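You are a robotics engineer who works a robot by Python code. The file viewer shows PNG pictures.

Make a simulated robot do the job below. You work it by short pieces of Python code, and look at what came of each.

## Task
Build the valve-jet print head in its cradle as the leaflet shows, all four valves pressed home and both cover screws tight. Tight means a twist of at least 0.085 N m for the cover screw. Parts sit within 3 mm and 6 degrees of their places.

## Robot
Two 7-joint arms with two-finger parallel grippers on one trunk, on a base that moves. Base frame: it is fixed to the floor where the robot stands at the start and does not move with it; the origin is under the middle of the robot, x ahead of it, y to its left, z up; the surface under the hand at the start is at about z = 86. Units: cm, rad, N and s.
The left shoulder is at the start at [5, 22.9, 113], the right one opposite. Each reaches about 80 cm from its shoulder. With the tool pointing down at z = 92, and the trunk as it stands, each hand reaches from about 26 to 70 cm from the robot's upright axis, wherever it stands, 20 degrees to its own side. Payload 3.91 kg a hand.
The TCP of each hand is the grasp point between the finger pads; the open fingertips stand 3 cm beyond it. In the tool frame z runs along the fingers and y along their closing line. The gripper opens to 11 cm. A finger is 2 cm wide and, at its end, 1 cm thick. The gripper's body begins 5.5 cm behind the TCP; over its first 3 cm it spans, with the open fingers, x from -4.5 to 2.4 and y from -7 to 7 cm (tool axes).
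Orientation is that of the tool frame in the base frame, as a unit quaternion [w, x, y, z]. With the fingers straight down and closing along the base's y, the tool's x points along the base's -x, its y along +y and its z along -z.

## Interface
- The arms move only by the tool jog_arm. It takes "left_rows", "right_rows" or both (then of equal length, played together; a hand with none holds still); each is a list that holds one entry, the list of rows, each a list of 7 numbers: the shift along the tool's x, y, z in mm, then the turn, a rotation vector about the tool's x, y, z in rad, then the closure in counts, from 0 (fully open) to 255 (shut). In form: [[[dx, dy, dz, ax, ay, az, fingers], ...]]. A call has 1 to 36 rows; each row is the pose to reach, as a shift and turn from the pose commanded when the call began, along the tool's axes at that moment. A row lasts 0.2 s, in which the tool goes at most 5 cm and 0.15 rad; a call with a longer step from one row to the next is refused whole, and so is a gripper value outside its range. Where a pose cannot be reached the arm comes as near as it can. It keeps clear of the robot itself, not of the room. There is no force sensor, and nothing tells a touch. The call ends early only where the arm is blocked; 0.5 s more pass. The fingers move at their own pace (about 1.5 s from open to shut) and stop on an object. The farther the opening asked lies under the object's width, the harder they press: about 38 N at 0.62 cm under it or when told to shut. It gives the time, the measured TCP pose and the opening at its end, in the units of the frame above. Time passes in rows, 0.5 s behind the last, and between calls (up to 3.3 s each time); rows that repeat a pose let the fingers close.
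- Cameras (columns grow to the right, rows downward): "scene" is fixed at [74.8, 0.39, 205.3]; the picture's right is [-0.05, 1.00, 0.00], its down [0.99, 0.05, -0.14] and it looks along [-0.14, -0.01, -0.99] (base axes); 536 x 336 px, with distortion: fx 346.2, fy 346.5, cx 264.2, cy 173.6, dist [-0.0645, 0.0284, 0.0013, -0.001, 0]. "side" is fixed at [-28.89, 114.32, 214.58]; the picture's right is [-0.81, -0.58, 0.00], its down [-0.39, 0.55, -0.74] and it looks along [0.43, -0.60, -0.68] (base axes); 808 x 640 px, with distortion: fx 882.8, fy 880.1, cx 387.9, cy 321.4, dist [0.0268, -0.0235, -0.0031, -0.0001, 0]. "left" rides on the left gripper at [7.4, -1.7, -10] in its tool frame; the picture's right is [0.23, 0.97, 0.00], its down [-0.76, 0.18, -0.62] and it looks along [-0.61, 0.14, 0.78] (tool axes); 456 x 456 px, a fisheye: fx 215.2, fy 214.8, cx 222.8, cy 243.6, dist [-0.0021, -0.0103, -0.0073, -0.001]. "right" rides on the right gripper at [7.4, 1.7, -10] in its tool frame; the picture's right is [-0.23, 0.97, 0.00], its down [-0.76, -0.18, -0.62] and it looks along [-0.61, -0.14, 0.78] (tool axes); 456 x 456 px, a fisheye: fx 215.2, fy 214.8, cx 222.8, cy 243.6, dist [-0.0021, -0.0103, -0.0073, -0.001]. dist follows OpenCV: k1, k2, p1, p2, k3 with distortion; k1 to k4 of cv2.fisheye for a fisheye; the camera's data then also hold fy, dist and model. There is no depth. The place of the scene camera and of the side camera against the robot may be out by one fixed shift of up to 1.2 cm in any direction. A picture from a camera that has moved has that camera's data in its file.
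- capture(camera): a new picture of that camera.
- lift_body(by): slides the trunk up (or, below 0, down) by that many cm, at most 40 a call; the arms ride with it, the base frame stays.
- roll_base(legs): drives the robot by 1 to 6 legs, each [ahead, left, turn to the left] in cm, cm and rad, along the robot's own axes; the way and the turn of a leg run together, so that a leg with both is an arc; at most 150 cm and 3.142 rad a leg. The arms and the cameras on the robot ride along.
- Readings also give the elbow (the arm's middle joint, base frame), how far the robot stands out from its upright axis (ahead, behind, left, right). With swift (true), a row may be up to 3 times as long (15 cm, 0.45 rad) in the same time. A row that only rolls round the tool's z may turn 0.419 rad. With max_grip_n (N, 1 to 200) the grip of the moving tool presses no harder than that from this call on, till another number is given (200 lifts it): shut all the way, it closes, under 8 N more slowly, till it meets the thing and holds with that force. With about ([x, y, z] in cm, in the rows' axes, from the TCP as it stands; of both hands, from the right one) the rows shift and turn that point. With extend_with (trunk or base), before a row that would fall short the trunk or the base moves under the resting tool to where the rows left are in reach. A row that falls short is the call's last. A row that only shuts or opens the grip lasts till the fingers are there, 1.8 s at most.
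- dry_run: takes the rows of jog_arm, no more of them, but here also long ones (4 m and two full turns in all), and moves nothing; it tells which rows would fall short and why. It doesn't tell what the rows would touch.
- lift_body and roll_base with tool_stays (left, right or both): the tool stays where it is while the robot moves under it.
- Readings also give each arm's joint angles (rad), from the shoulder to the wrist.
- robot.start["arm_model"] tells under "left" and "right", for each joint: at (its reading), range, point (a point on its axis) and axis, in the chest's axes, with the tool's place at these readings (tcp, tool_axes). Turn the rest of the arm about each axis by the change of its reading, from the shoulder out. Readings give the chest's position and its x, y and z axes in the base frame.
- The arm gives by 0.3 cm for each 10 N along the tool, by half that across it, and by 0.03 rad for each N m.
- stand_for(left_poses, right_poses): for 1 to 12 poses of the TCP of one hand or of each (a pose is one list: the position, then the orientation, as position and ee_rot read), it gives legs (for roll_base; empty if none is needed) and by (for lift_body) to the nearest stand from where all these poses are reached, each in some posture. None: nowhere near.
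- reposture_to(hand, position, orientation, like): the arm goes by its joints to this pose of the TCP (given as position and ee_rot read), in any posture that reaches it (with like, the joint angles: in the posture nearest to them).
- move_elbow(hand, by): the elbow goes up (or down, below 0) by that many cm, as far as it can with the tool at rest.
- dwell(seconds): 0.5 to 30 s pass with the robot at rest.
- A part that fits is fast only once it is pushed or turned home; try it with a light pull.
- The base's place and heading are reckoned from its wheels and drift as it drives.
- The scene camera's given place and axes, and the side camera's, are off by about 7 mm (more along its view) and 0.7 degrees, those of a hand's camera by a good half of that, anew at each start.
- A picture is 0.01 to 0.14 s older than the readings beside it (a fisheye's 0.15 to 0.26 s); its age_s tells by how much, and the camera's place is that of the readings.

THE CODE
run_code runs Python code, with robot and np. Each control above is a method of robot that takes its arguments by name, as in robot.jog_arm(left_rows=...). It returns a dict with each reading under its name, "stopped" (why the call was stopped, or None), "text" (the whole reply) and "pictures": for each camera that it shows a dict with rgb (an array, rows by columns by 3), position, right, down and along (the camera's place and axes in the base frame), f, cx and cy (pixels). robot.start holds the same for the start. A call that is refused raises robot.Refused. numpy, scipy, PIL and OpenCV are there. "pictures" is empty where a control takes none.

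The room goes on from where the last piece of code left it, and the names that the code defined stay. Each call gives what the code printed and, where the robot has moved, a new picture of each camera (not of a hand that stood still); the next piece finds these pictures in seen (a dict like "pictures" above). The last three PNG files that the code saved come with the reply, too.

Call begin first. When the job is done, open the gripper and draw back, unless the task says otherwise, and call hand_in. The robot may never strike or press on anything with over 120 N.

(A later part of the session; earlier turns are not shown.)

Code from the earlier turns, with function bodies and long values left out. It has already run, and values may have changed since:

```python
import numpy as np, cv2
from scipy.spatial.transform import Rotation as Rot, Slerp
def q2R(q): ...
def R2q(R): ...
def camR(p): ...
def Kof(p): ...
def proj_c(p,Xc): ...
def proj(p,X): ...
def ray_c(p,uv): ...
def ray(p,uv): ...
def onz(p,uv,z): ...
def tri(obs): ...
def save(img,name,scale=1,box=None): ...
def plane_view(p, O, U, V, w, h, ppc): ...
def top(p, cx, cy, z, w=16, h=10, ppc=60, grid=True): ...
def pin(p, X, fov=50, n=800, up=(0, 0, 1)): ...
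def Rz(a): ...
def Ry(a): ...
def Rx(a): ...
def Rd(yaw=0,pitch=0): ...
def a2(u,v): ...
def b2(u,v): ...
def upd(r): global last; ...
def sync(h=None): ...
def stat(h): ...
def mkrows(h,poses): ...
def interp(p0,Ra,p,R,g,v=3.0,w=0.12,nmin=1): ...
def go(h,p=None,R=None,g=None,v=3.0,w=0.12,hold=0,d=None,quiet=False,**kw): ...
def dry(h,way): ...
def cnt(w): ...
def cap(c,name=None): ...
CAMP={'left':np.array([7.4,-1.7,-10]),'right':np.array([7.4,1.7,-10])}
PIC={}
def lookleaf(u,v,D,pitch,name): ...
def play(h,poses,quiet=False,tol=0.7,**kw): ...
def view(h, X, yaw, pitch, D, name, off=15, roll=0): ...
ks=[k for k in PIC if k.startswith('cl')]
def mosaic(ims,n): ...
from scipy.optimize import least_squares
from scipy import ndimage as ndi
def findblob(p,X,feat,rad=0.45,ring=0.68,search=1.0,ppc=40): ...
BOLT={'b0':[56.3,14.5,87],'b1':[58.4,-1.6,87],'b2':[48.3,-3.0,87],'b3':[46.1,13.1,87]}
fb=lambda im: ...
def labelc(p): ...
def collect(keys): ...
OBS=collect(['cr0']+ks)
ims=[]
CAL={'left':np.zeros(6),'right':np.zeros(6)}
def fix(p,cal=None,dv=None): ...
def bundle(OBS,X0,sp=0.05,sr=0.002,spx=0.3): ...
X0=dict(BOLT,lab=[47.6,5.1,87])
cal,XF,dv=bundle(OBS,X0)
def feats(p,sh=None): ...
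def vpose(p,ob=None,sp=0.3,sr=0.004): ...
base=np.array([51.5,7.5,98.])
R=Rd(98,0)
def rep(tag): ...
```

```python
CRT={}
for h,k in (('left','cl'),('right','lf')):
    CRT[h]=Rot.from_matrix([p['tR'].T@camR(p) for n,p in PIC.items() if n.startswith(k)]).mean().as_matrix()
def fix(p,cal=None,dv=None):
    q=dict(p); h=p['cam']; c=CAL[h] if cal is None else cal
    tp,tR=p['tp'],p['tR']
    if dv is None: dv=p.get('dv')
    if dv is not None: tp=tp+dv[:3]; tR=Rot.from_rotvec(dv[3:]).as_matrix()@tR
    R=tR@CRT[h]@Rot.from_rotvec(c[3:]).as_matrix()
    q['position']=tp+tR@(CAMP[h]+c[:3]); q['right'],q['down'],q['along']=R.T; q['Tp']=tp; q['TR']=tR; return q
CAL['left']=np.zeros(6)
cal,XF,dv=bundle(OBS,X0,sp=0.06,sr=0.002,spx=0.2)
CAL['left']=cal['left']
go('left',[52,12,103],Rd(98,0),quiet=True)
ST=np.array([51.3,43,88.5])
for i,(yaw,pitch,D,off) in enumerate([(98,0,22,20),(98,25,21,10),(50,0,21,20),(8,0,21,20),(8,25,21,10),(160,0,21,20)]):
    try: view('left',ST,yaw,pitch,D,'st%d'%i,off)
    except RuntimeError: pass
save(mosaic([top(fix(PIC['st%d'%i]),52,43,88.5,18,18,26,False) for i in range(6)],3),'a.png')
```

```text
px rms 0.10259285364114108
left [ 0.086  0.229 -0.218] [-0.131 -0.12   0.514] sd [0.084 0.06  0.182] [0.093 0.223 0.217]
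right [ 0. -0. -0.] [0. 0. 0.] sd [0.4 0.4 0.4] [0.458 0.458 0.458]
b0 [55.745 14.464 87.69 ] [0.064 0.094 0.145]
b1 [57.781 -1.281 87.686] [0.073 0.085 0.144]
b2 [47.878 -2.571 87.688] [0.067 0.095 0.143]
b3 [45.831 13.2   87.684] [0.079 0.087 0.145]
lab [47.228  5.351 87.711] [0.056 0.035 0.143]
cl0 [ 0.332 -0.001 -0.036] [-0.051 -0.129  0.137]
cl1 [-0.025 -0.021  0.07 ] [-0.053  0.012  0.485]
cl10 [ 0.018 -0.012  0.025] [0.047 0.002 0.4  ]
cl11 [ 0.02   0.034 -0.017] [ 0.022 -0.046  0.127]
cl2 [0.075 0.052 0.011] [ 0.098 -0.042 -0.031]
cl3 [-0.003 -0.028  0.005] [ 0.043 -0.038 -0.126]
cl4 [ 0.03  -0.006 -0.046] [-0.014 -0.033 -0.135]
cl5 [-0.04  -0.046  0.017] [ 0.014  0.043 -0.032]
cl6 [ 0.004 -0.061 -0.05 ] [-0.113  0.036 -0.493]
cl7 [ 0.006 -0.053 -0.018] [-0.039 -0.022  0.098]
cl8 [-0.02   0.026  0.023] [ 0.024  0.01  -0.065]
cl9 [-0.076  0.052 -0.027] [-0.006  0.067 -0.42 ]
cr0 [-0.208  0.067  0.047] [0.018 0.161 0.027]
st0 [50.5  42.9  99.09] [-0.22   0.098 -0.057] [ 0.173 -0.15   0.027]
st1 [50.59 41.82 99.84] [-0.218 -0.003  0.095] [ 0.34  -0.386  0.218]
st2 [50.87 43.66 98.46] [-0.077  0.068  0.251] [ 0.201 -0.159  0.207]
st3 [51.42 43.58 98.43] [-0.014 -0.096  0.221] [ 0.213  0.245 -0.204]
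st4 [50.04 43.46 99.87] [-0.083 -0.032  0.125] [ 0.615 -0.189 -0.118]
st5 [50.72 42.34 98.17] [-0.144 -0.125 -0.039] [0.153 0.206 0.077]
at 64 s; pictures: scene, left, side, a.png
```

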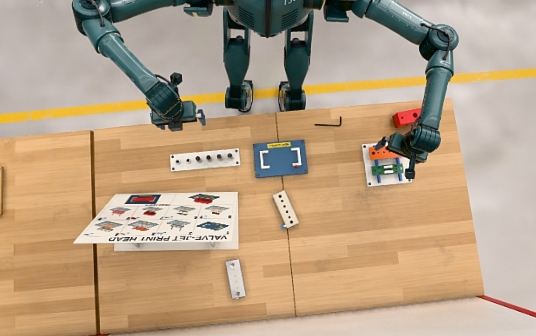

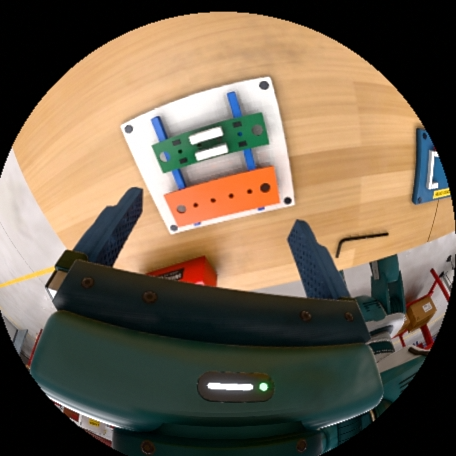

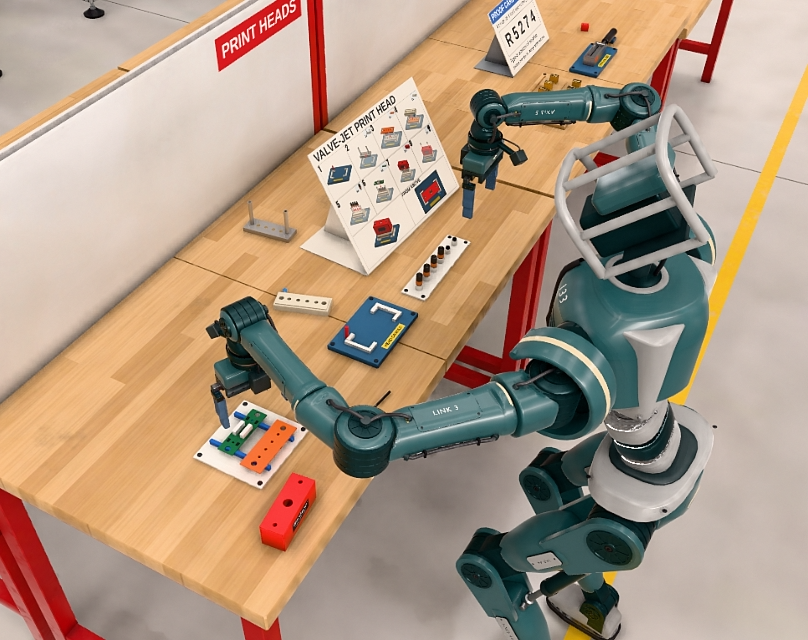

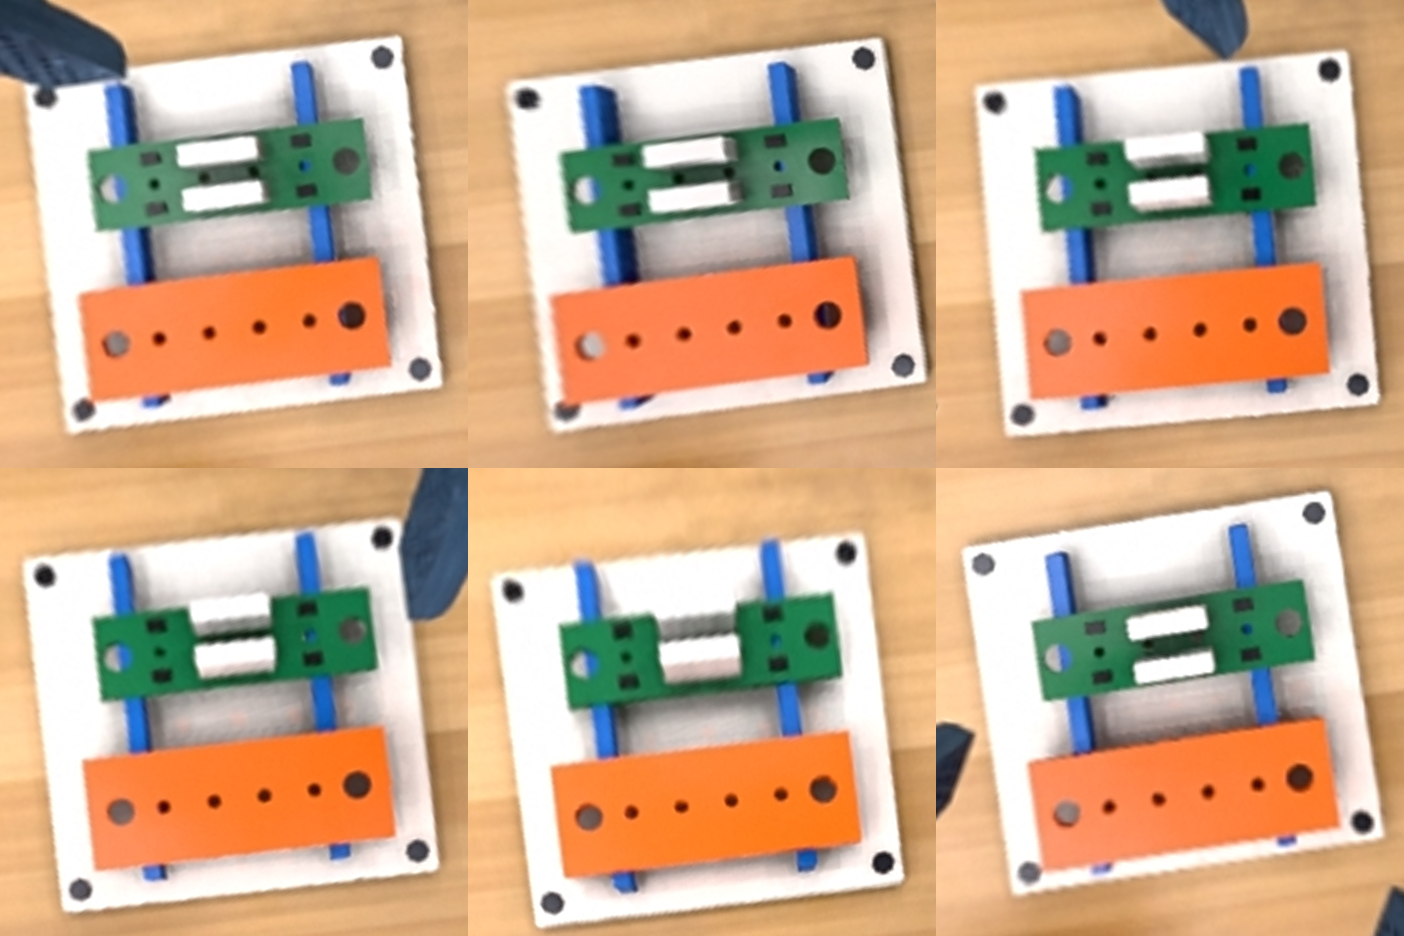

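```python
p2=cap('left','st5b'); p1=PIC['st5']
print(p1['tp'],p2['tp'],np.degrees(Rot.from_matrix(p2['tR']@p1['tR'].T).as_rotvec()))
print(np.abs(p1['rgb'].astype(int)-p2['rgb']).mean())
save(mosaic([top(fix(p),52,43,88.5,18,18,36,True) for p in (p1,p2)],2),'a.png')
print(last['text'])
```

```text
[50.72 42.34 98.17] [50.72 42.34 98.17] [0. 0. 0.]
3.888095375500154
t: 63.8
left_position: [50.72, 42.34, 98.17]
left_ee_rot: [-0.001, 0.985, -0.173, -0.002]
left_finger_gap: 11.01
left_joint angles: [1.658, 1.065, -1.545, 1.356, -1.553, 1.684, -0.052]
left_elbow: [21.69, 49.24, 113.99]
right_position: [45.96, -24.03, 107.78]
right_ee_rot: [0.0, -0.07, 0.998, 0.002]
right_finger_gap: 11.0
right_joint angles: [2.183, 0.819, -1.948, 1.693, -1.155, 1.607, -2.478]
right_elbow: [23.9, -44.34, 124.45]
left joints allow a turn about the tool's z of: [2.793, -2.967]
trunk travel left (down, up): [-34.4, 15.9]
robot x, y, heading: [0.45, 0.1, 0.002]
stands out: [60.8, 29.5, 54.9, 51.3]
chest position: [0.01, 0.06, 112.51]
chest axes: [[1.0, 0.0, 0.0], [0.0, 1.0, 0.0], [0.0, 0.0, 1.0]]
at 64 s; pictures: a.png
```

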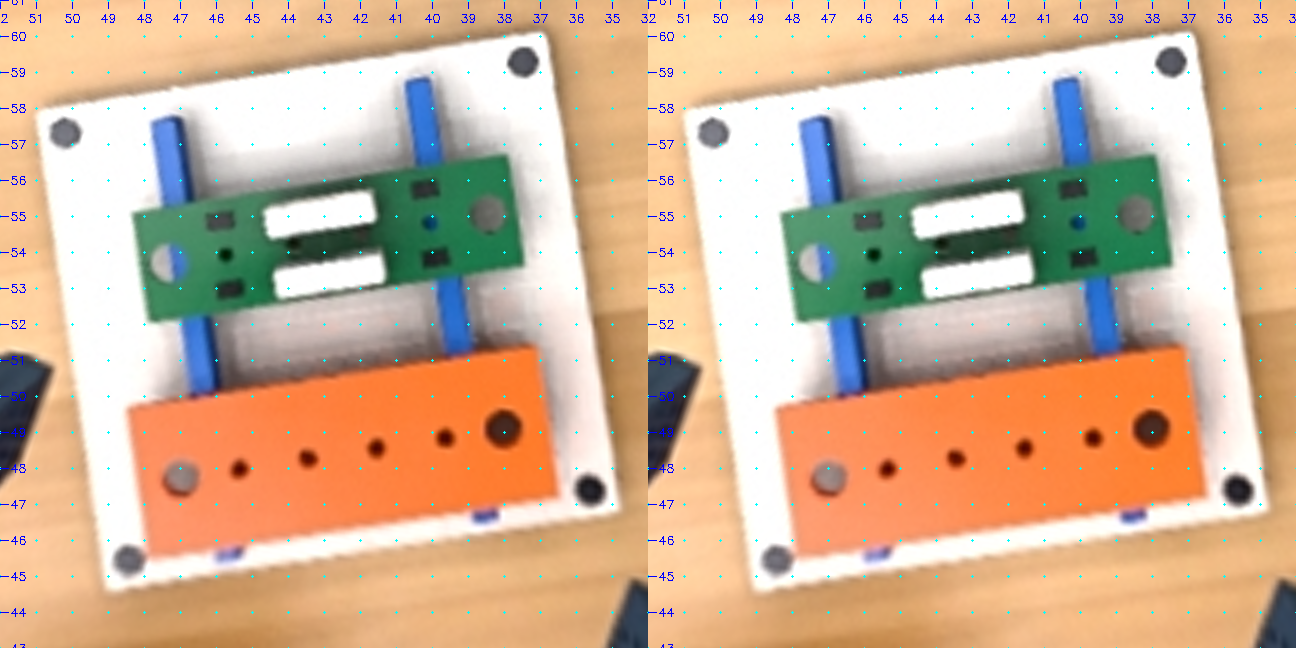

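```python
upd(robot.dwell(seconds=1.0))
p2=cap('left','st5b'); p1=PIC['st5']
print(p1['tp'],p2['tp'],np.degrees(Rot.from_matrix(p2['tR']@p1['tR'].T).as_rotvec()))
save(mosaic([top(fix(p),52,43,88.5,18,18,36,True) for p in (p1,p2)],2),'a.png')
```

```text
[50.72 42.34 98.17] [50.71 42.35 98.16] [ 0.132  0.093 -0.113]
at 65 s; pictures: scene, side, a.png
```

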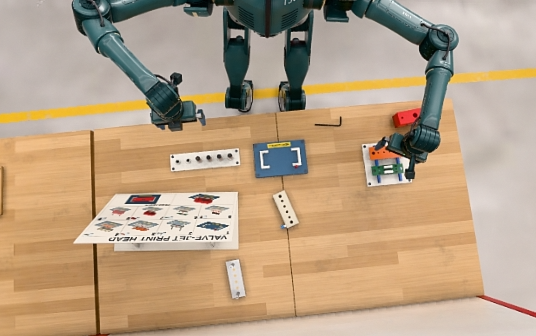

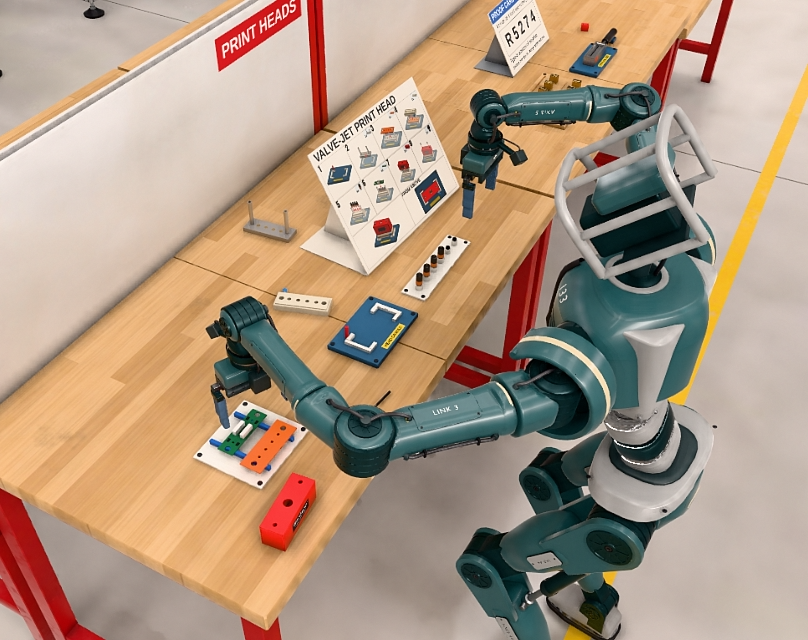

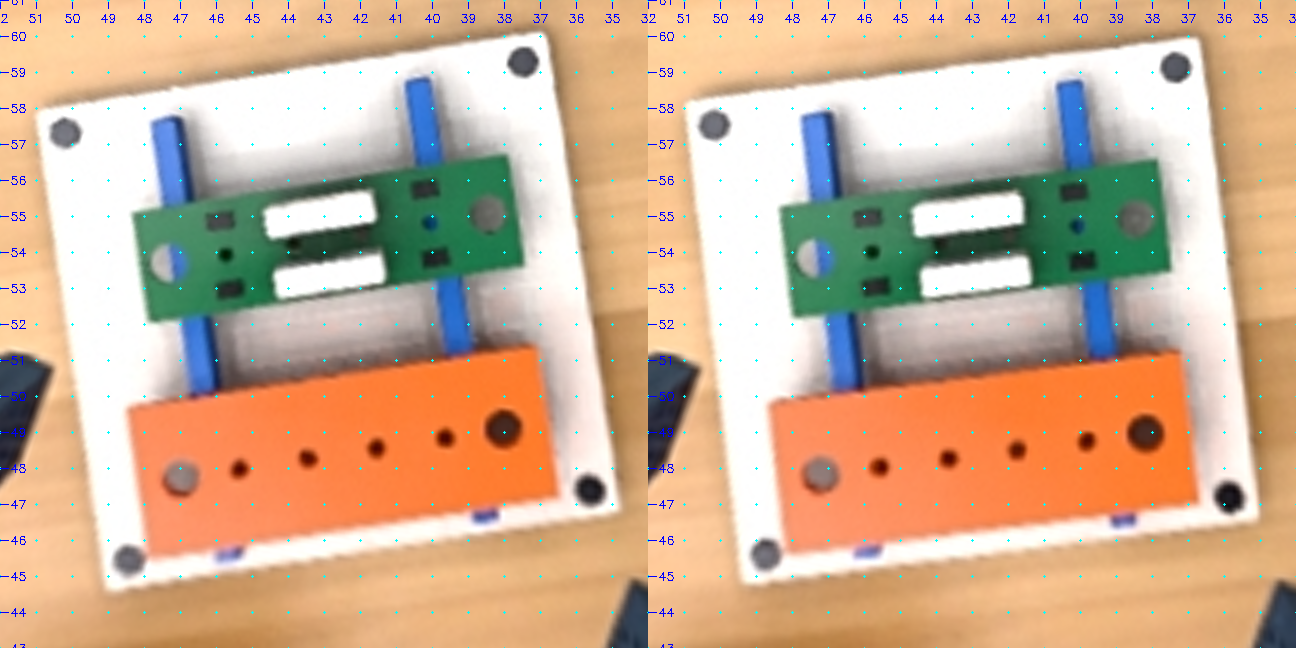

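```python
_cap=cap
def cap(c,name=None,wait=0.7):
    if wait: upd(robot.dwell(seconds=wait))
    return _cap(c,name)
for i,(yaw,pitch,D,off) in enumerate([(160,0,21,20),(98,0,20,15),(98,35,21,10),(98,-15,21,22),(50,0,21,20),(8,0,20,15),(8,35,21,10)]):
    try: view('left',ST,yaw,pitch,D,'st%d'%i,off)
    except RuntimeError: pass
go('left',[50,25,104],Rd(8,0),quiet=True)
CR=np.array([51.8,5.9,87.6])
for i,(yaw,pitch,D,off) in enumerate([(8,0,22,15),(-35,0,22,20),(-30,35,22,10),(8,40,22,10),(40,10,22,15),(70,-8,24,22),(98,0,21,15),(98,30,23,10),(140,0,22,20),(185,0,23,15),(188,18,23,10),(98,0,21,5),(98,0,28,25)]):
    try: view('left',CR,yaw,pitch,D,'cl%d'%i,off)
    except RuntimeError: pass
del PIC['cr0'],PIC['st5b']
ks=[k for k in PIC if k.startswith('cl')]
OBS=[(k,n,uv) for k in ks for n,uv in feats(PIC[k])]
cal,XF,dv=bundle(OBS,XF,sp=0.06,sr=0.002,spx=0.2)
```

```text
st0 [50.71 42.36 98.16] [-0.154 -0.105 -0.049] [ 0.285  0.299 -0.036]
st1 [50.09 44.95 97.96] [-0.205 -0.161  0.166] [ 0.259 -0.225  0.35 ]
st2 [51.01 39.79 99.55] [-0.067 -0.116  0.166] [ 0.145  0.063 -0.076]
st3 [50.35 44.84 98.01] [-0.026 -0.053  0.267] [0.329 0.106 0.088]
st4 [50.81 43.59 98.34] [-0.137 -0.002  0.131] [ 0.256 -0.007 -0.098]
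st5 [53.32 43.94 97.99] [-0.091 -0.065  0.196] [0.098 0.237 0.024]
st6 [48.16 43.07 99.51] [-0.046 -0.153  0.126] [ 0.104 -0.119  0.087]
cl0 [53.42  6.74 98.85] [0.007 0.006 0.026] [ 0.106  0.122 -0.09 ]
cl1 [51.97  6.56 98.31] [-0.081  0.101  0.063] [ 0.328 -0.103 -0.166]
cl2 [48.76  8.26 99.25] [-0.102 -0.031  0.06 ] [ 0.516  0.019 -0.12 ]
cl3 [46.86  5.92 98.93] [-0.167  0.084  0.11 ] [ 0.288  0.064 -0.087]
cl4 [51.15  6.15 98.99] [-0.063 -0.042  0.039] [0.198 0.18  0.058]
cl5 [51.38  6.25 99.96] [0.004 0.049 0.035] [0.42  0.425 0.21 ]
cl6 [50.82  7.71 97.8 ] [-0.061 -0.052 -0.059] [0.075 0.086 0.189]
cl7 [ 51.69   2.38 100.14] [-0.031 -0.119 -0.097] [0.248 0.175 0.19 ]
cl8 [51.41  5.37 98.14] [-0.092  0.005 -0.107] [ 0.362 -0.01   0.014]
cl9 [50.36  5.09 99.67] [-0.039 -0.134 -0.119] [0.109 0.119 0.044]
cl10 [ 52.43   5.3  100.56] [-0.097 -0.145 -0.099] [ 0.244 -0.097  0.094]
cl11 [50.22 11.39 98.51] [-0.16   0.063  0.016] [ 0.248 -0.064  0.189]
cl12 [ 52.19   1.55 102.8 ] [ 0.074  0.068 -0.145] [0.323 0.023 0.113]
px rms 0.08008953497720832
left [ 0.32   0.14  -0.153] [-0.246 -0.106  0.23 ] sd [0.066 0.053 0.152] [0.09  0.177 0.158]
right [ 0. -0. -0.] [ 0.  0. -0.] sd [0.4 0.4 0.4] [0.458 0.458 0.458]
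b0 [55.855 14.66  87.235] [0.053 0.074 0.091]
b1 [57.924 -1.39  87.227] [0.06  0.064 0.09 ]
b2 [47.831 -2.7   87.204] [0.049 0.071 0.088]
b3 [45.761 13.378 87.201] [0.059 0.066 0.088]
lab [47.166  5.386 87.222] [0.041 0.03  0.088]
cl0 [-0.014  0.022  0.087] [-0.029 -0.024  0.055]
cl1 [ 0.068 -0.1   -0.074] [-0.038 -0.038  0.036]
cl10 [0.081 0.038 0.03 ] [-0.005 -0.038 -0.04 ]
cl11 [ 0.009 -0.03   0.023] [-0.057 -0.014 -0.118]
cl12 [-0.02  -0.018  0.01 ] [-0.01   0.015  0.005]
cl2 [ 0.036  0.025 -0.036] [ 0.043 -0.022  0.015]
cl3 [ 0.017 -0.055 -0.052] [-0.035  0.034  0.022]
cl4 [-0.022  0.042  0.023] [ 0.022  0.011 -0.077]
cl5 [-0.045 -0.093 -0.054] [-0.033  0.024  0.006]
cl6 [-0.016  0.048 -0.015] [ 0.052  0.007 -0.044]
cl7 [-0.002  0.008  0.003] [0.015 0.001 0.031]
cl8 [-0.063  0.001  0.05 ] [0.007 0.064 0.015]
cl9 [-0.016  0.089  0.006] [0.075 0.008 0.089]
at 114 s; pictures: scene, left, side
```

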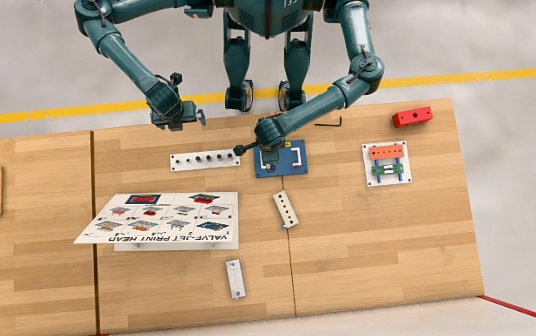

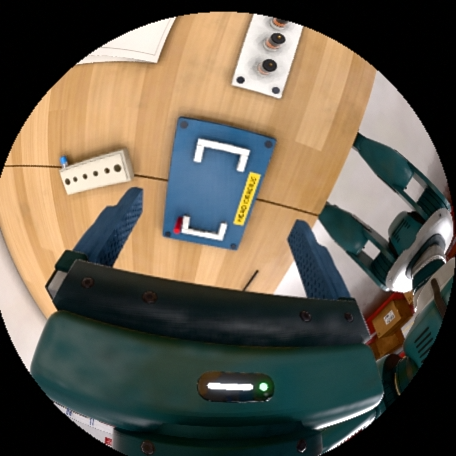

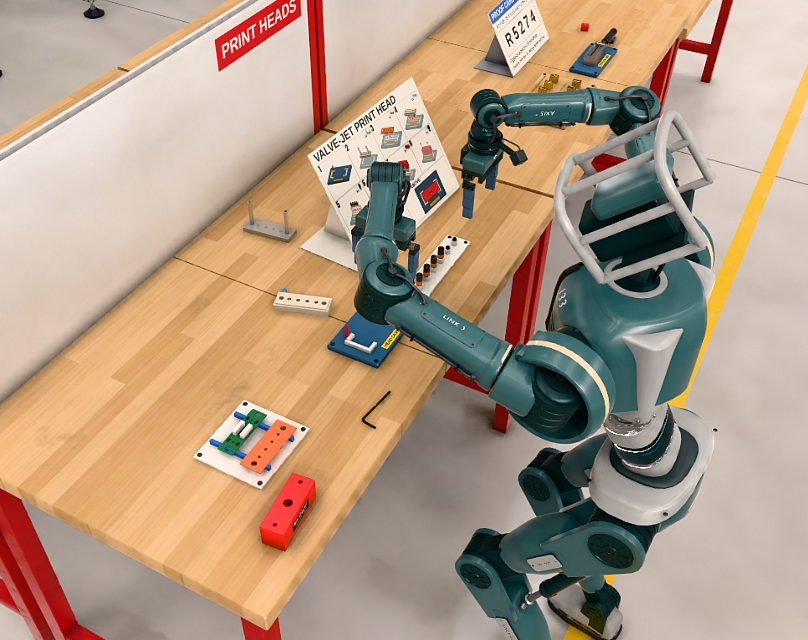

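```python
CAL['left']=cal['left']
def views(h,X,lst,pre):
    for i,(yaw,pitch,D,off) in enumerate(lst):
        try: view(h,X,yaw,pitch,D,pre+str(i),off)
        except RuntimeError: pass
go('left',[58,10,104],Rd(60,0),quiet=True)
views('left',[69.3,8,87.5],[(28,0,21,20),(28,30,21,10),(75,0,21,20)],'mf')
go('left',[55,15,104],Rd(30,0),quiet=True)
views('left',[37.5,22,86.3],[(8,0,21,15),(98,0,21,15),(98,30,21,10)],'key')
go('left',[42,30,108],Rd(60,0),quiet=True)
views('left',[35.5,51,90],[(15,0,22,15),(15,25,22,10),(105,0,22,20),(190,20,24,10)],'cv')
save(mosaic([top(fix(PIC['mf%d'%i]),69.5,8,87.5,16,16,28) for i in range(3)]+[top(fix(PIC['key%d'%i]),37.5,22,86.2,16,16,28) for i in range(3)],3),'a.png')
save(mosaic([top(fix(PIC['cv%d'%i]),35.5,51,90.5,18,18,32) for i in range(4) if 'cv%d'%i in PIC],2),'b.png')
```

```text
>> left hand out of reach, approached as far as the arm can: row 3 (row 3: joint 4 at its end (1 is at the shoulder); short by 0.6 cm and 0.017 rad)
left t 117.3 meas [ 64.03   9.4  100.42] err [-5.164  0.719  3.211] rot err deg [ 0.112  0.028 14.454] gap 11.01 stop None
STOPPED/SHORT t: 117.3
left_position: [64.03, 9.4, 100.42]
left_ee_rot: [0.0, -0.362, 0.932, 0.001]
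left_finger_gap: 11.01
left_joint angles: [1.702, -0.187, -1.745, 0.079, -1.365, 1.684, -2.138]
left_elbow: [35.07, 15.27, 115.61]
left hand out of reach, approached as far as the arm can: row 3 (row 3: joint 4 at its end (1 is at the shoulder); short by 0.6 cm and 0.017 rad)
right_position: [45.9, -23.88, 107.87]
right_ee_rot: [0.0, -0.07, 0.998, 0.002]
right_finger_gap: 11.0
right_joint angles: [2.189, 0.817, -1.941, 1.686, -1.15, 1.62, -2.482]
right_elbow: [23.82, -44.33, 124.43]
left joints allow a turn about the tool's z of: [0.873, -5.061]
trunk travel left (down, up): [-33.8, 16.5]
robot x, y, heading: [0.45, 0.1, 0.002]
stands out: [69.7, 29.5, 29.5, 51.3]
chest position: [-0.05, 0.13, 112.04]
chest axes: [[1.0, 0.0, 0.0001], [0.0, 1.0, -0.0002], [-0.0001, 0.0002, 1.0]]
mf1 [67.29  7.45 98.52] [ 0.126 -0.152 -0.087] [ 0.031  0.046 -0.432]
  >> left hand out of reach, approached as far as the arm can: row 5 (row 5: the arm is stretched; short by 0.5 cm and 0.122 rad)
left t 121.0 meas [67.69  7.79 97.71] err [-1.04  -0.597  0.501] rot err deg [ 13.759 -11.254 -26.895] gap 11.01 stop None
STOPPED/SHORT t: 121.0
left_position: [67.69, 7.79, 97.71]
left_ee_rot: [0.149, -0.401, 0.903, 0.035]
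left_finger_gap: 11.01
left_joint angles: [1.66, -0.236, -1.817, 0.155, -1.559, 1.459, -1.913]
left_elbow: [34.51, 13.79, 113.95]
left hand out of reach, approached as far as the arm can: row 5 (row 5: the arm is stretched; short by 0.5 cm and 0.122 rad)
right_position: [45.93, -23.9, 107.89]
right_ee_rot: [0.0, -0.07, 0.998, 0.002]
right_finger_gap: 11.0
right_joint angles: [2.19, 0.815, -1.939, 1.682, -1.147, 1.623, -2.482]
right_elbow: [23.62, -44.02, 124.47]
left joints allow a turn about the tool's z of: [1.047, -4.887]
trunk travel left (down, up): [-33.8, 16.5]
robot x, y, heading: [0.45, 0.1, 0.002]
stands out: [73.8, 29.5, 29.5, 51.3]
chest position: [-0.04, -0.02, 111.85]
chest axes: [[1.0, 0.0, -0.0001], [0.0, 1.0, 0.0001], [0.0001, -0.0001, 1.0]]
key0 [39.49 22.96 96.78] [0.128 0.041 0.221] [ 0.138 -0.335  0.375]
key1 [36.49 23.88 96.67] [-0.091  0.018  0.111] [0.387 0.271 0.189]
key2 [37.19 19.75 97.54] [ 0.046 -0.106  0.133] [ 0.24  -0.004  0.221]
cv0 [ 36.76  51.95 101.61] [-0.239 -0.074  0.386] [ 0.129 -0.099  0.174]
cv1 [ 33.49  51.03 102.34] [-0.241 -0.119  0.277] [ 0.471 -0.096 -0.072]
cv2 [ 34.65  50.53 100.94] [-0.299 -0.203  0.293] [0.23  0.112 0.275]
cv3 [ 37.01  50.73 104.16] [-0.164 -0.056  0.267] [ 0.068 -0.105  0.243]
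Traceback (most recent call last):
  File "code18", line 13, in <module>
    save(mosaic([top(fix(PIC['mf%d'%i]),69.5,8,87.5,16,16,28) for i in range(3)]+[top(fix(PIC['key%d'%i]),37.5,22,86.2,16,16,28) for i in range(3)],3),'a.png')
                         ~~~^^^^^^^^^^
KeyError: 'mf0'
at 146 s; pictures: scene, left, side
```

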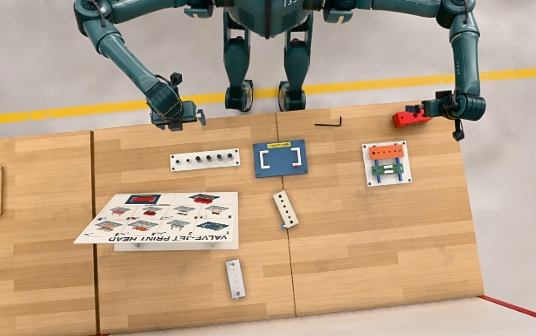

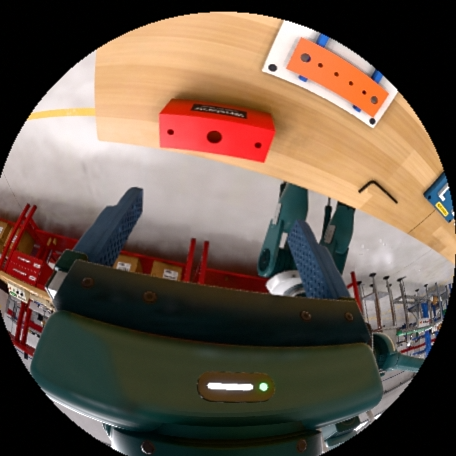

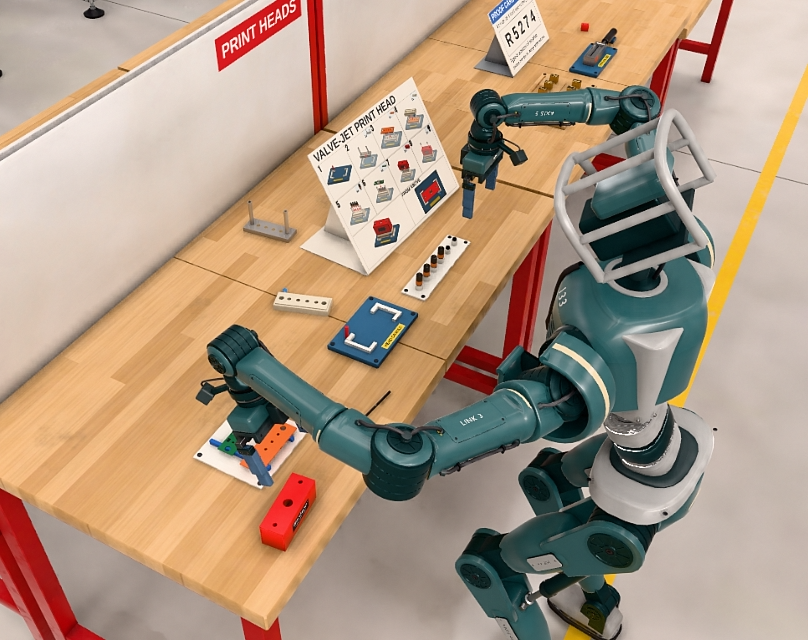

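```python
save(mosaic([top(fix(PIC['mf1']),69.5,8,87.5,16,16,42)]+[top(fix(PIC['key%d'%i]),37.5,22,86.2,16,16,42) for i in range(3)],2),'a.png')
save(mosaic([top(fix(PIC['cv%d'%i]),35.5,51,90.5,18,18,36) for i in range(4) if 'cv%d'%i in PIC],2),'b.png')
print(robot.stand_for(left_poses=[[93.7,-7.5,89]+R2q(Rd(8,0))])['text'])
print(robot.stand_for(right_poses=[[93.7,-7.5,89]+R2q(Rd(8,0))])['text'])
print(robot.stand_for(left_poses=[[93.7,-7.5,89]+R2q(Rd(8,30))])['text'])
```

```text
legs: [[15.0, -7.5, 0.0], [0.0, 0.0, -1.047]]
by: 0.0
legs: [[15.0, -7.5, 0.0], [0.0, 0.0, 1.047]]
by: 0.0
legs: [[15.0, -7.5, 0.0], [0.0, 0.0, -1.047]]
by: 0.0
at 146 s; pictures: scene, side, a.png, b.png
```

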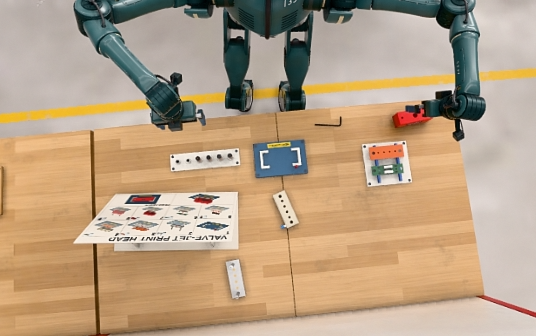

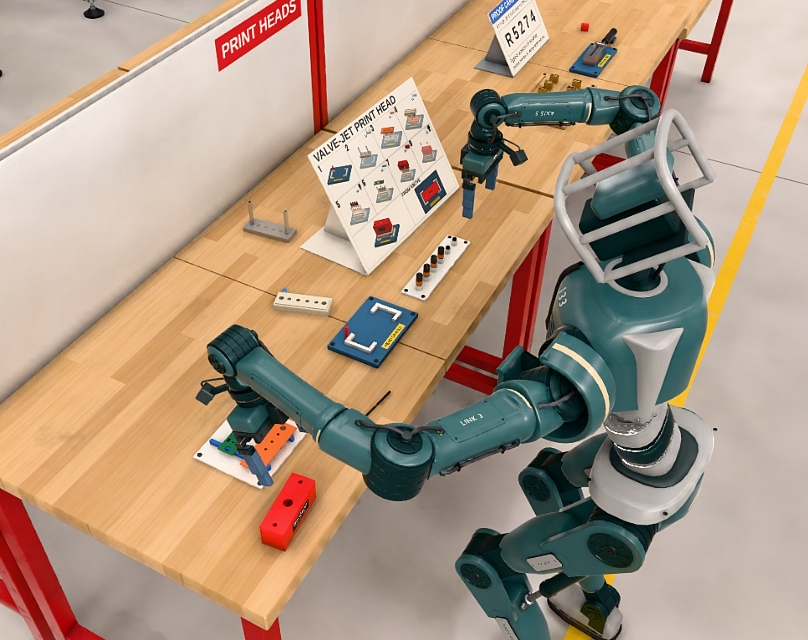

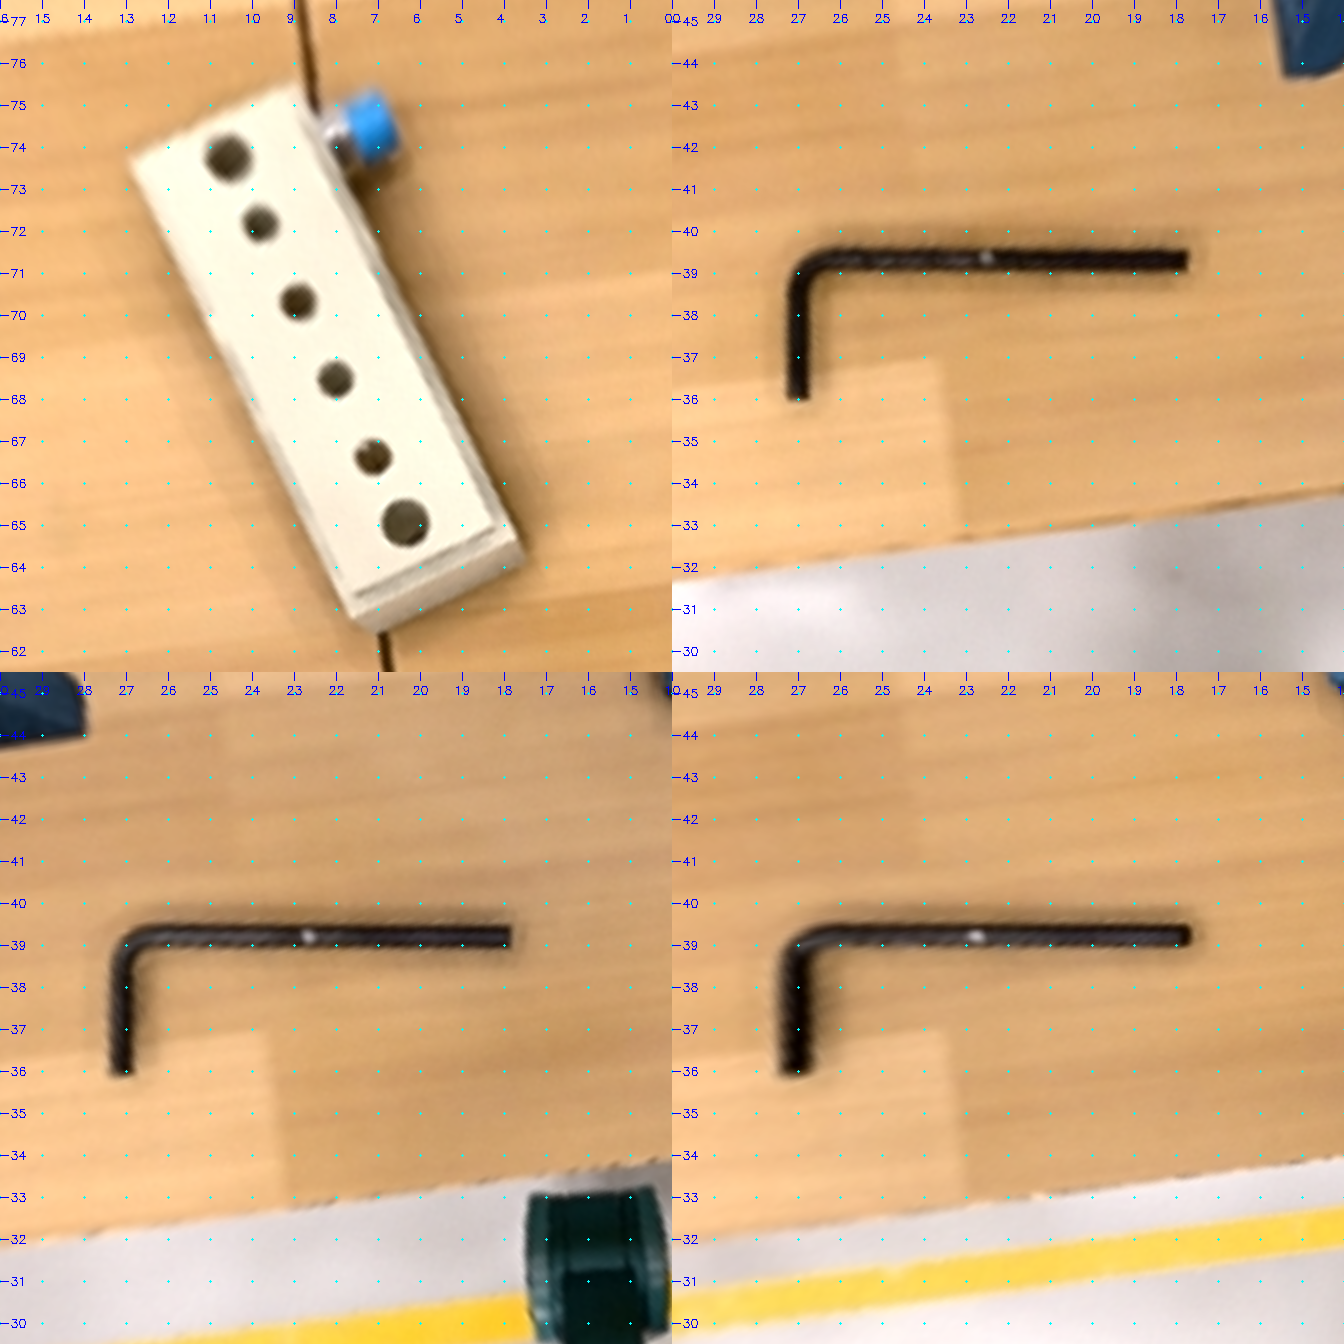

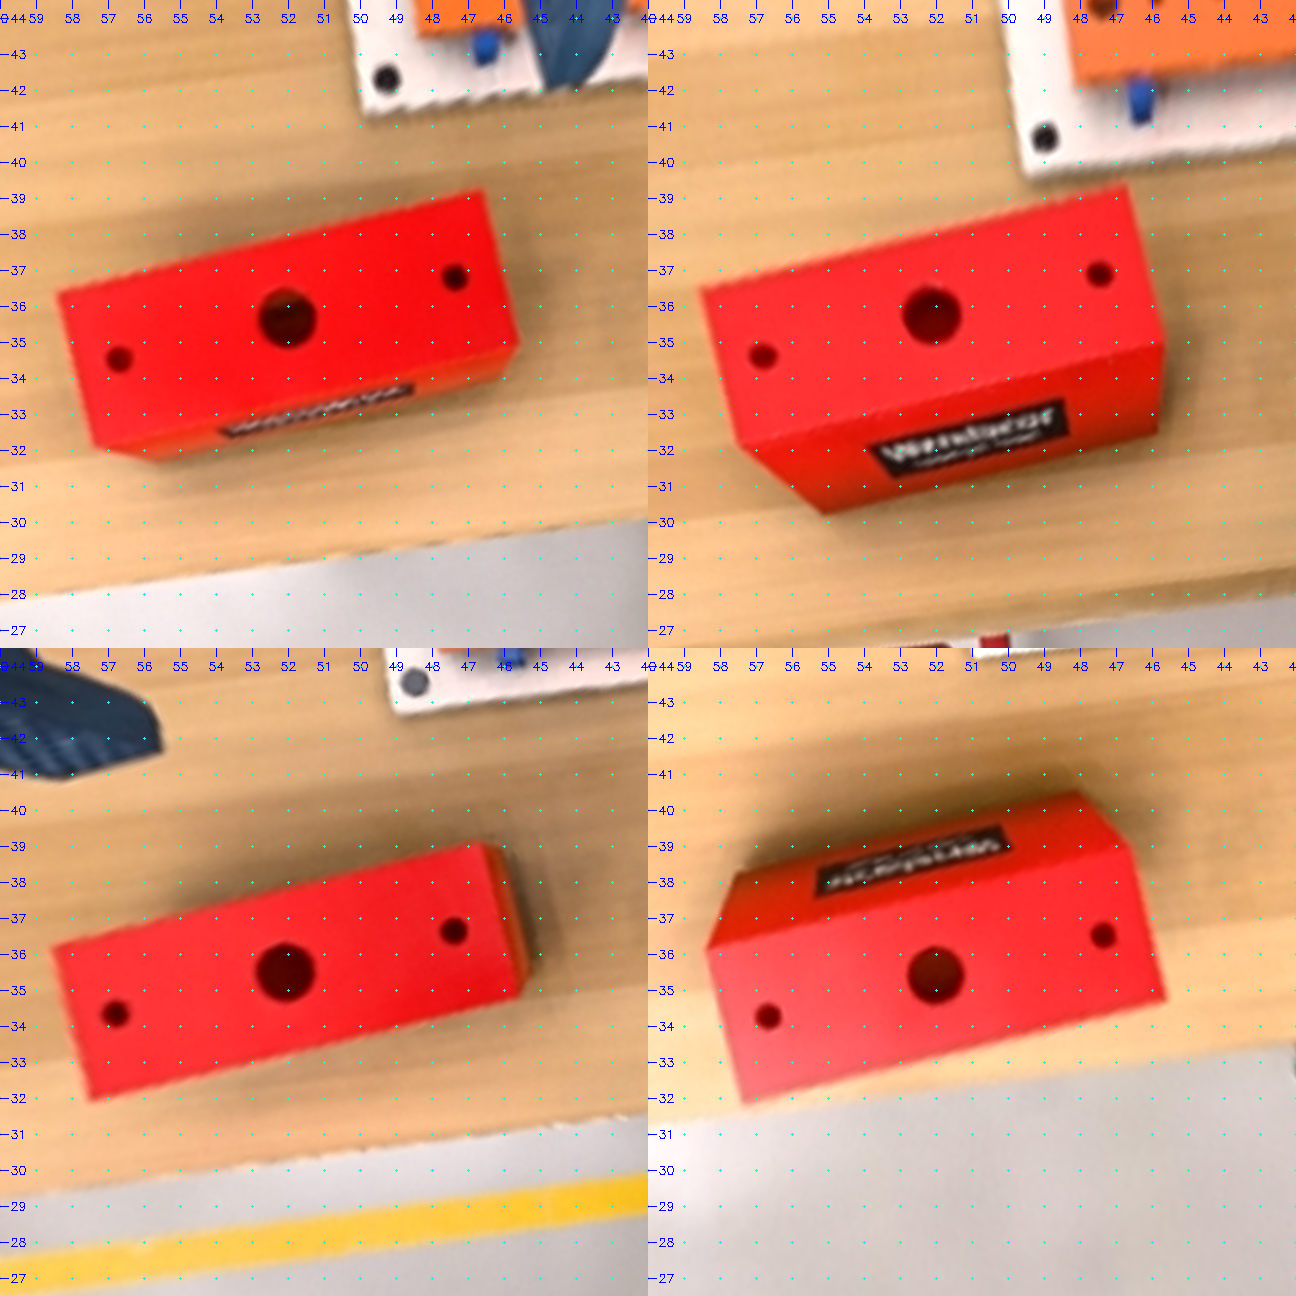

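```python
go('left',[42,40,108],Rd(98,0),quiet=True)
go('right',[48,-5,104],Rd(0,0),quiet=True)
views('right',CR,[(8,0,22,15),(40,0,22,20),(8,40,22,10),(-30,30,22,10),(-60,-5,24,22),(-82,0,21,15),(-82,30,23,10),(-130,0,22,20),(-172,0,23,15),(-172,18,23,10),(-82,0,21,5)],'cq')
kq=[k for k in PIC if k.startswith('cq')]
OBS=[(k,n,uv) for k in ks+kq for n,uv in feats(PIC[k])]
cal,XF,dv=bundle(OBS,XF,sp=0.06,sr=0.002,spx=0.2)
```

```text
cq0 [53.4   5.57 98.7 ] [-0.18   0.027 -0.124] [0.221 0.13  0.147]
cq1 [52.15  5.29 98.3 ] [ 0.052 -0.075  0.053] [0.108 0.039 0.133]
cq2 [47.2   4.57 98.92] [ 0.006 -0.075  0.1  ] [ 0.442 -0.181  0.208]
cq3 [48.96  6.78 99.55] [-0.188  0.043  0.078] [-0.001 -0.    -0.001]
cq4 [51.12  6.05 99.89] [ 0.008 -0.039 -0.026] [0.191 0.053 0.038]
cq5 [51.39  3.68 97.86] [-0.039 -0.177  0.001] [0.237 0.098 0.189]
  >> right hand out of reach, approached as far as the arm can: row 5 (row 5: joint 2 at its end (1 is at the shoulder); short by 1.2 cm and 0.105 rad)
right t 166.4 meas [50.95  8.06 99.72] err [ 0.163 -1.088 -0.517] rot err deg [6.111 1.039 0.245] gap 11.0 stop None
STOPPED/SHORT t: 166.4
left_position: [41.84, 39.99, 108.18]
left_ee_rot: [-0.001, 0.756, -0.654, 0.001]
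left_finger_gap: 11.01
left_joint angles: [2.347, 1.203, -2.049, 1.695, -1.281, 1.787, -0.969]
left_elbow: [14.81, 51.16, 120.2]
right_position: [50.95, 8.06, 99.72]
right_ee_rot: [0.155, 0.64, 0.74, -0.136]
right_finger_gap: 11.0
right_joint angles: [1.703, -0.41, -1.606, 0.606, -1.712, 1.936, -0.757]
right_elbow: [32.69, -8.73, 115.36]
right hand out of reach, approached as far as the arm can: row 5 (row 5: joint 2 at its end (1 is at the shoulder); short by 1.2 cm and 0.105 rad)
right joints allow a turn about the tool's z of: [3.665, -2.269]
trunk travel left (down, up): [-33.8, 16.5]
robot x, y, heading: [0.45, 0.1, 0.002]
stands out: [58.0, 29.5, 57.7, 29.6]
chest position: [0.04, -0.02, 111.81]
chest axes: [[1.0, -0.0001, 0.0001], [0.0001, 1.0, 0.0002], [-0.0001, -0.0002, 1.0]]
cq7 [51.31  6.26 98.38] [-0.103 -0.115  0.133] [-0.318 -0.401 -0.098]
cq8 [50.16  6.23 99.97] [-0.123 -0.014  0.181] [-0.335 -0.138 -0.09 ]
cq9 [ 51.97   6.55 100.66] [-0.403  0.013  0.001] [-0.064 -0.818  0.034]
cq10 [51.71  0.21 98.49] [-0.221 -0.082 -0.004] [ 0.045 -0.647 -0.135]
px rms 0.08578528848976288
left [ 0.322  0.154 -0.147] [-0.246 -0.122  0.244] sd [0.058 0.047 0.125] [0.086 0.143 0.126]
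right [-0.411 -0.227  0.776] [-0.424  0.01   0.579] sd [0.056 0.047 0.119] [0.1   0.144 0.133]
b0 [55.835 14.655 87.232] [0.042 0.062 0.069]
b1 [57.903 -1.394 87.221] [0.049 0.052 0.068]
b2 [47.805 -2.699 87.204] [0.038 0.058 0.067]
b3 [45.743 13.373 87.211] [0.047 0.055 0.067]
lab [47.146  5.386 87.222] [0.032 0.023 0.067]
cl0 [-0.028  0.016  0.083] [-0.044 -0.015  0.052]
cl1 [ 0.048 -0.109 -0.081] [-0.049 -0.027  0.034]
cl10 [0.062 0.043 0.031] [ 0.004 -0.017 -0.033]
cl11 [ 0.    -0.029  0.021] [-0.061 -0.005 -0.117]
cl12 [-0.031 -0.017  0.009] [-0.012  0.026  0.008]
cl2 [ 0.019  0.015 -0.04 ] [ 0.029 -0.011  0.007]
cl3 [ 0.008 -0.065 -0.053] [-0.03   0.043  0.011]
cl4 [-0.032  0.038  0.021] [ 0.015  0.027 -0.083]
cl5 [-0.056 -0.094 -0.057] [-0.034  0.031  0.005]
cl6 [-0.027  0.052 -0.017] [ 0.047  0.018 -0.042]
cl7 [-0.01   0.006  0.008] [0.012 0.013 0.032]
cl8 [-0.077  0.007  0.051] [0.005 0.082 0.02 ]
cl9 [-0.037  0.094  0.007] [0.079 0.03  0.094]
cq0 [ 0.065 -0.067  0.004] [-0.054 -0.041  0.01 ]
cq1 [-0.031  0.089  0.001] [ 0.038  0.001 -0.004]
cq10 [ 0.029 -0.085  0.058] [-0.01  -0.037  0.072]
cq2 [0.003 0.025 0.009] [ 0.014 -0.005 -0.034]
cq3 [ 0.033 -0.053  0.031] [-0.009 -0.059  0.009]
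cq4 [-0.016 -0.022  0.028] [-0.023  0.004 -0.029]
cq5 [-0.017  0.068  0.005] [ 0.062 -0.005 -0.003]
cq7 [ 0.028  0.125 -0.016] [ 0.058 -0.018 -0.062]
cq8 [ 0.014  0.036 -0.06 ] [ 0.044 -0.014  0.038]
cq9 [ 0.053 -0.075 -0.054] [-0.062  0.004  0.015]
at 177 s; pictures: scene, right, left, side
```

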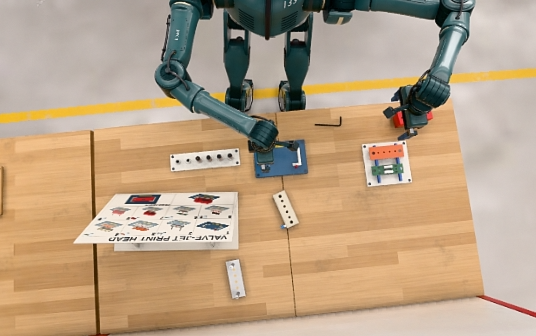

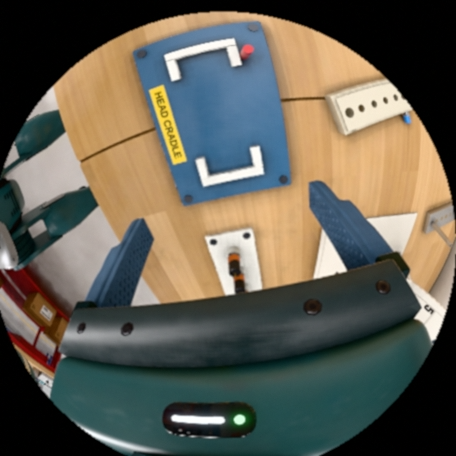

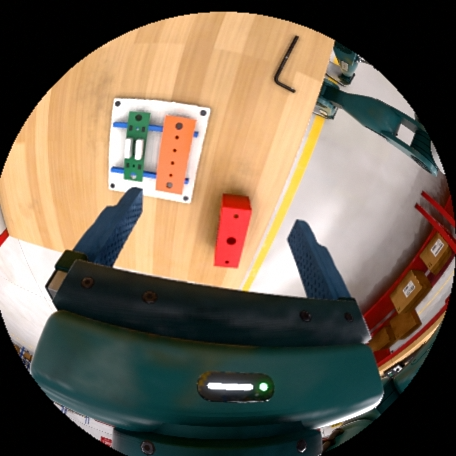

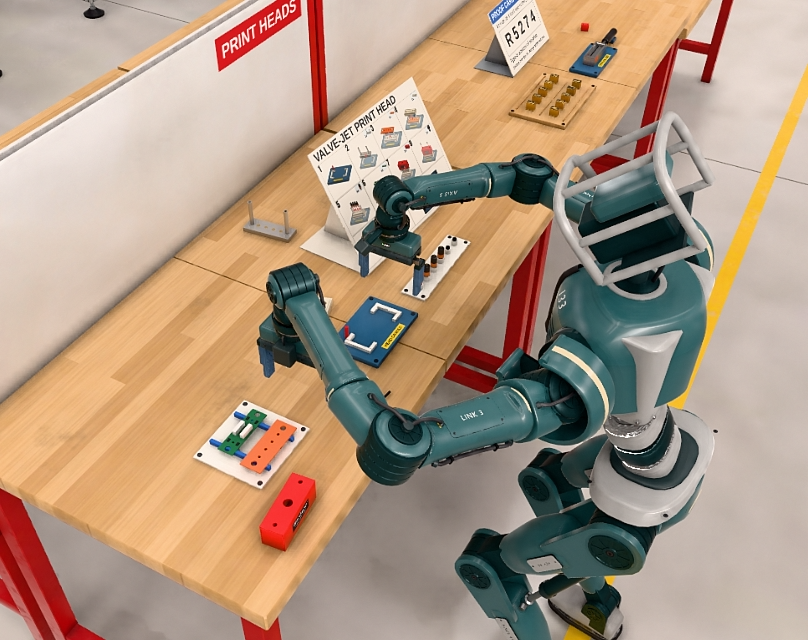

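```python
CAL.update(cal)
for k in dv: PIC[k]['dv']=dv[k]
go('right',[50,-10,102],Rd(-30,0),quiet=True)
RK=np.array([53,-19.5,88.5])
views('right',RK,[(8,0,21,15),(8,35,20,5),(-40,0,21,15),(-82,0,21,15)],'rk')
view('right',[53.7,-27,88.5],8,0,19,'rk4',10)
view('right',[53.7,-26,88.5],8,45,18,'rk5',0)
view('right',[52,-14,88.5],8,45,18,'rk6',0)
save(mosaic([top(fix(PIC['rk%d'%i]),53,-20,88.5,26,9,50) for i in (0,2,3)],1),'a.png')
save(np.vstack([pin(fix(PIC['rk5']),[53.7,-26,88.5],45,1100)[300:800],pin(fix(PIC['rk6']),[52,-14,88.5],45,1100)[300:800]]),'b.png')
```

```text
rk0 [ 54.73 -19.93  98.71] [-0.313 -0.059 -0.049] [ 0.072 -1.028 -0.204]
rk1 [ 51.73 -20.46  99.93] [-0.336 -0.121  0.075] [ 0.078 -0.738  0.309]
rk2 [ 53.86 -21.46  98.87] [-0.232 -0.194  0.111] [-0.127 -0.685  0.122]
rk3 [ 52.37 -21.82  98.87] [-0.259 -0.277  0.111] [-0.03  -0.733 -0.296]
rk4 [ 57.71 -27.26  97.43] [-0.159 -0.087  0.242] [ 0.064 -0.914 -0.318]
rk5 [ 53.17 -26.86  99.6 ] [-0.237 -0.01   0.226] [-0.221 -0.644 -0.169]
rk6 [ 51.35 -14.95  99.44] [-0.357 -0.1    0.066] [-0.185 -0.535 -0.272]
at 198 s; pictures: scene, right, side, a.png, b.png
```

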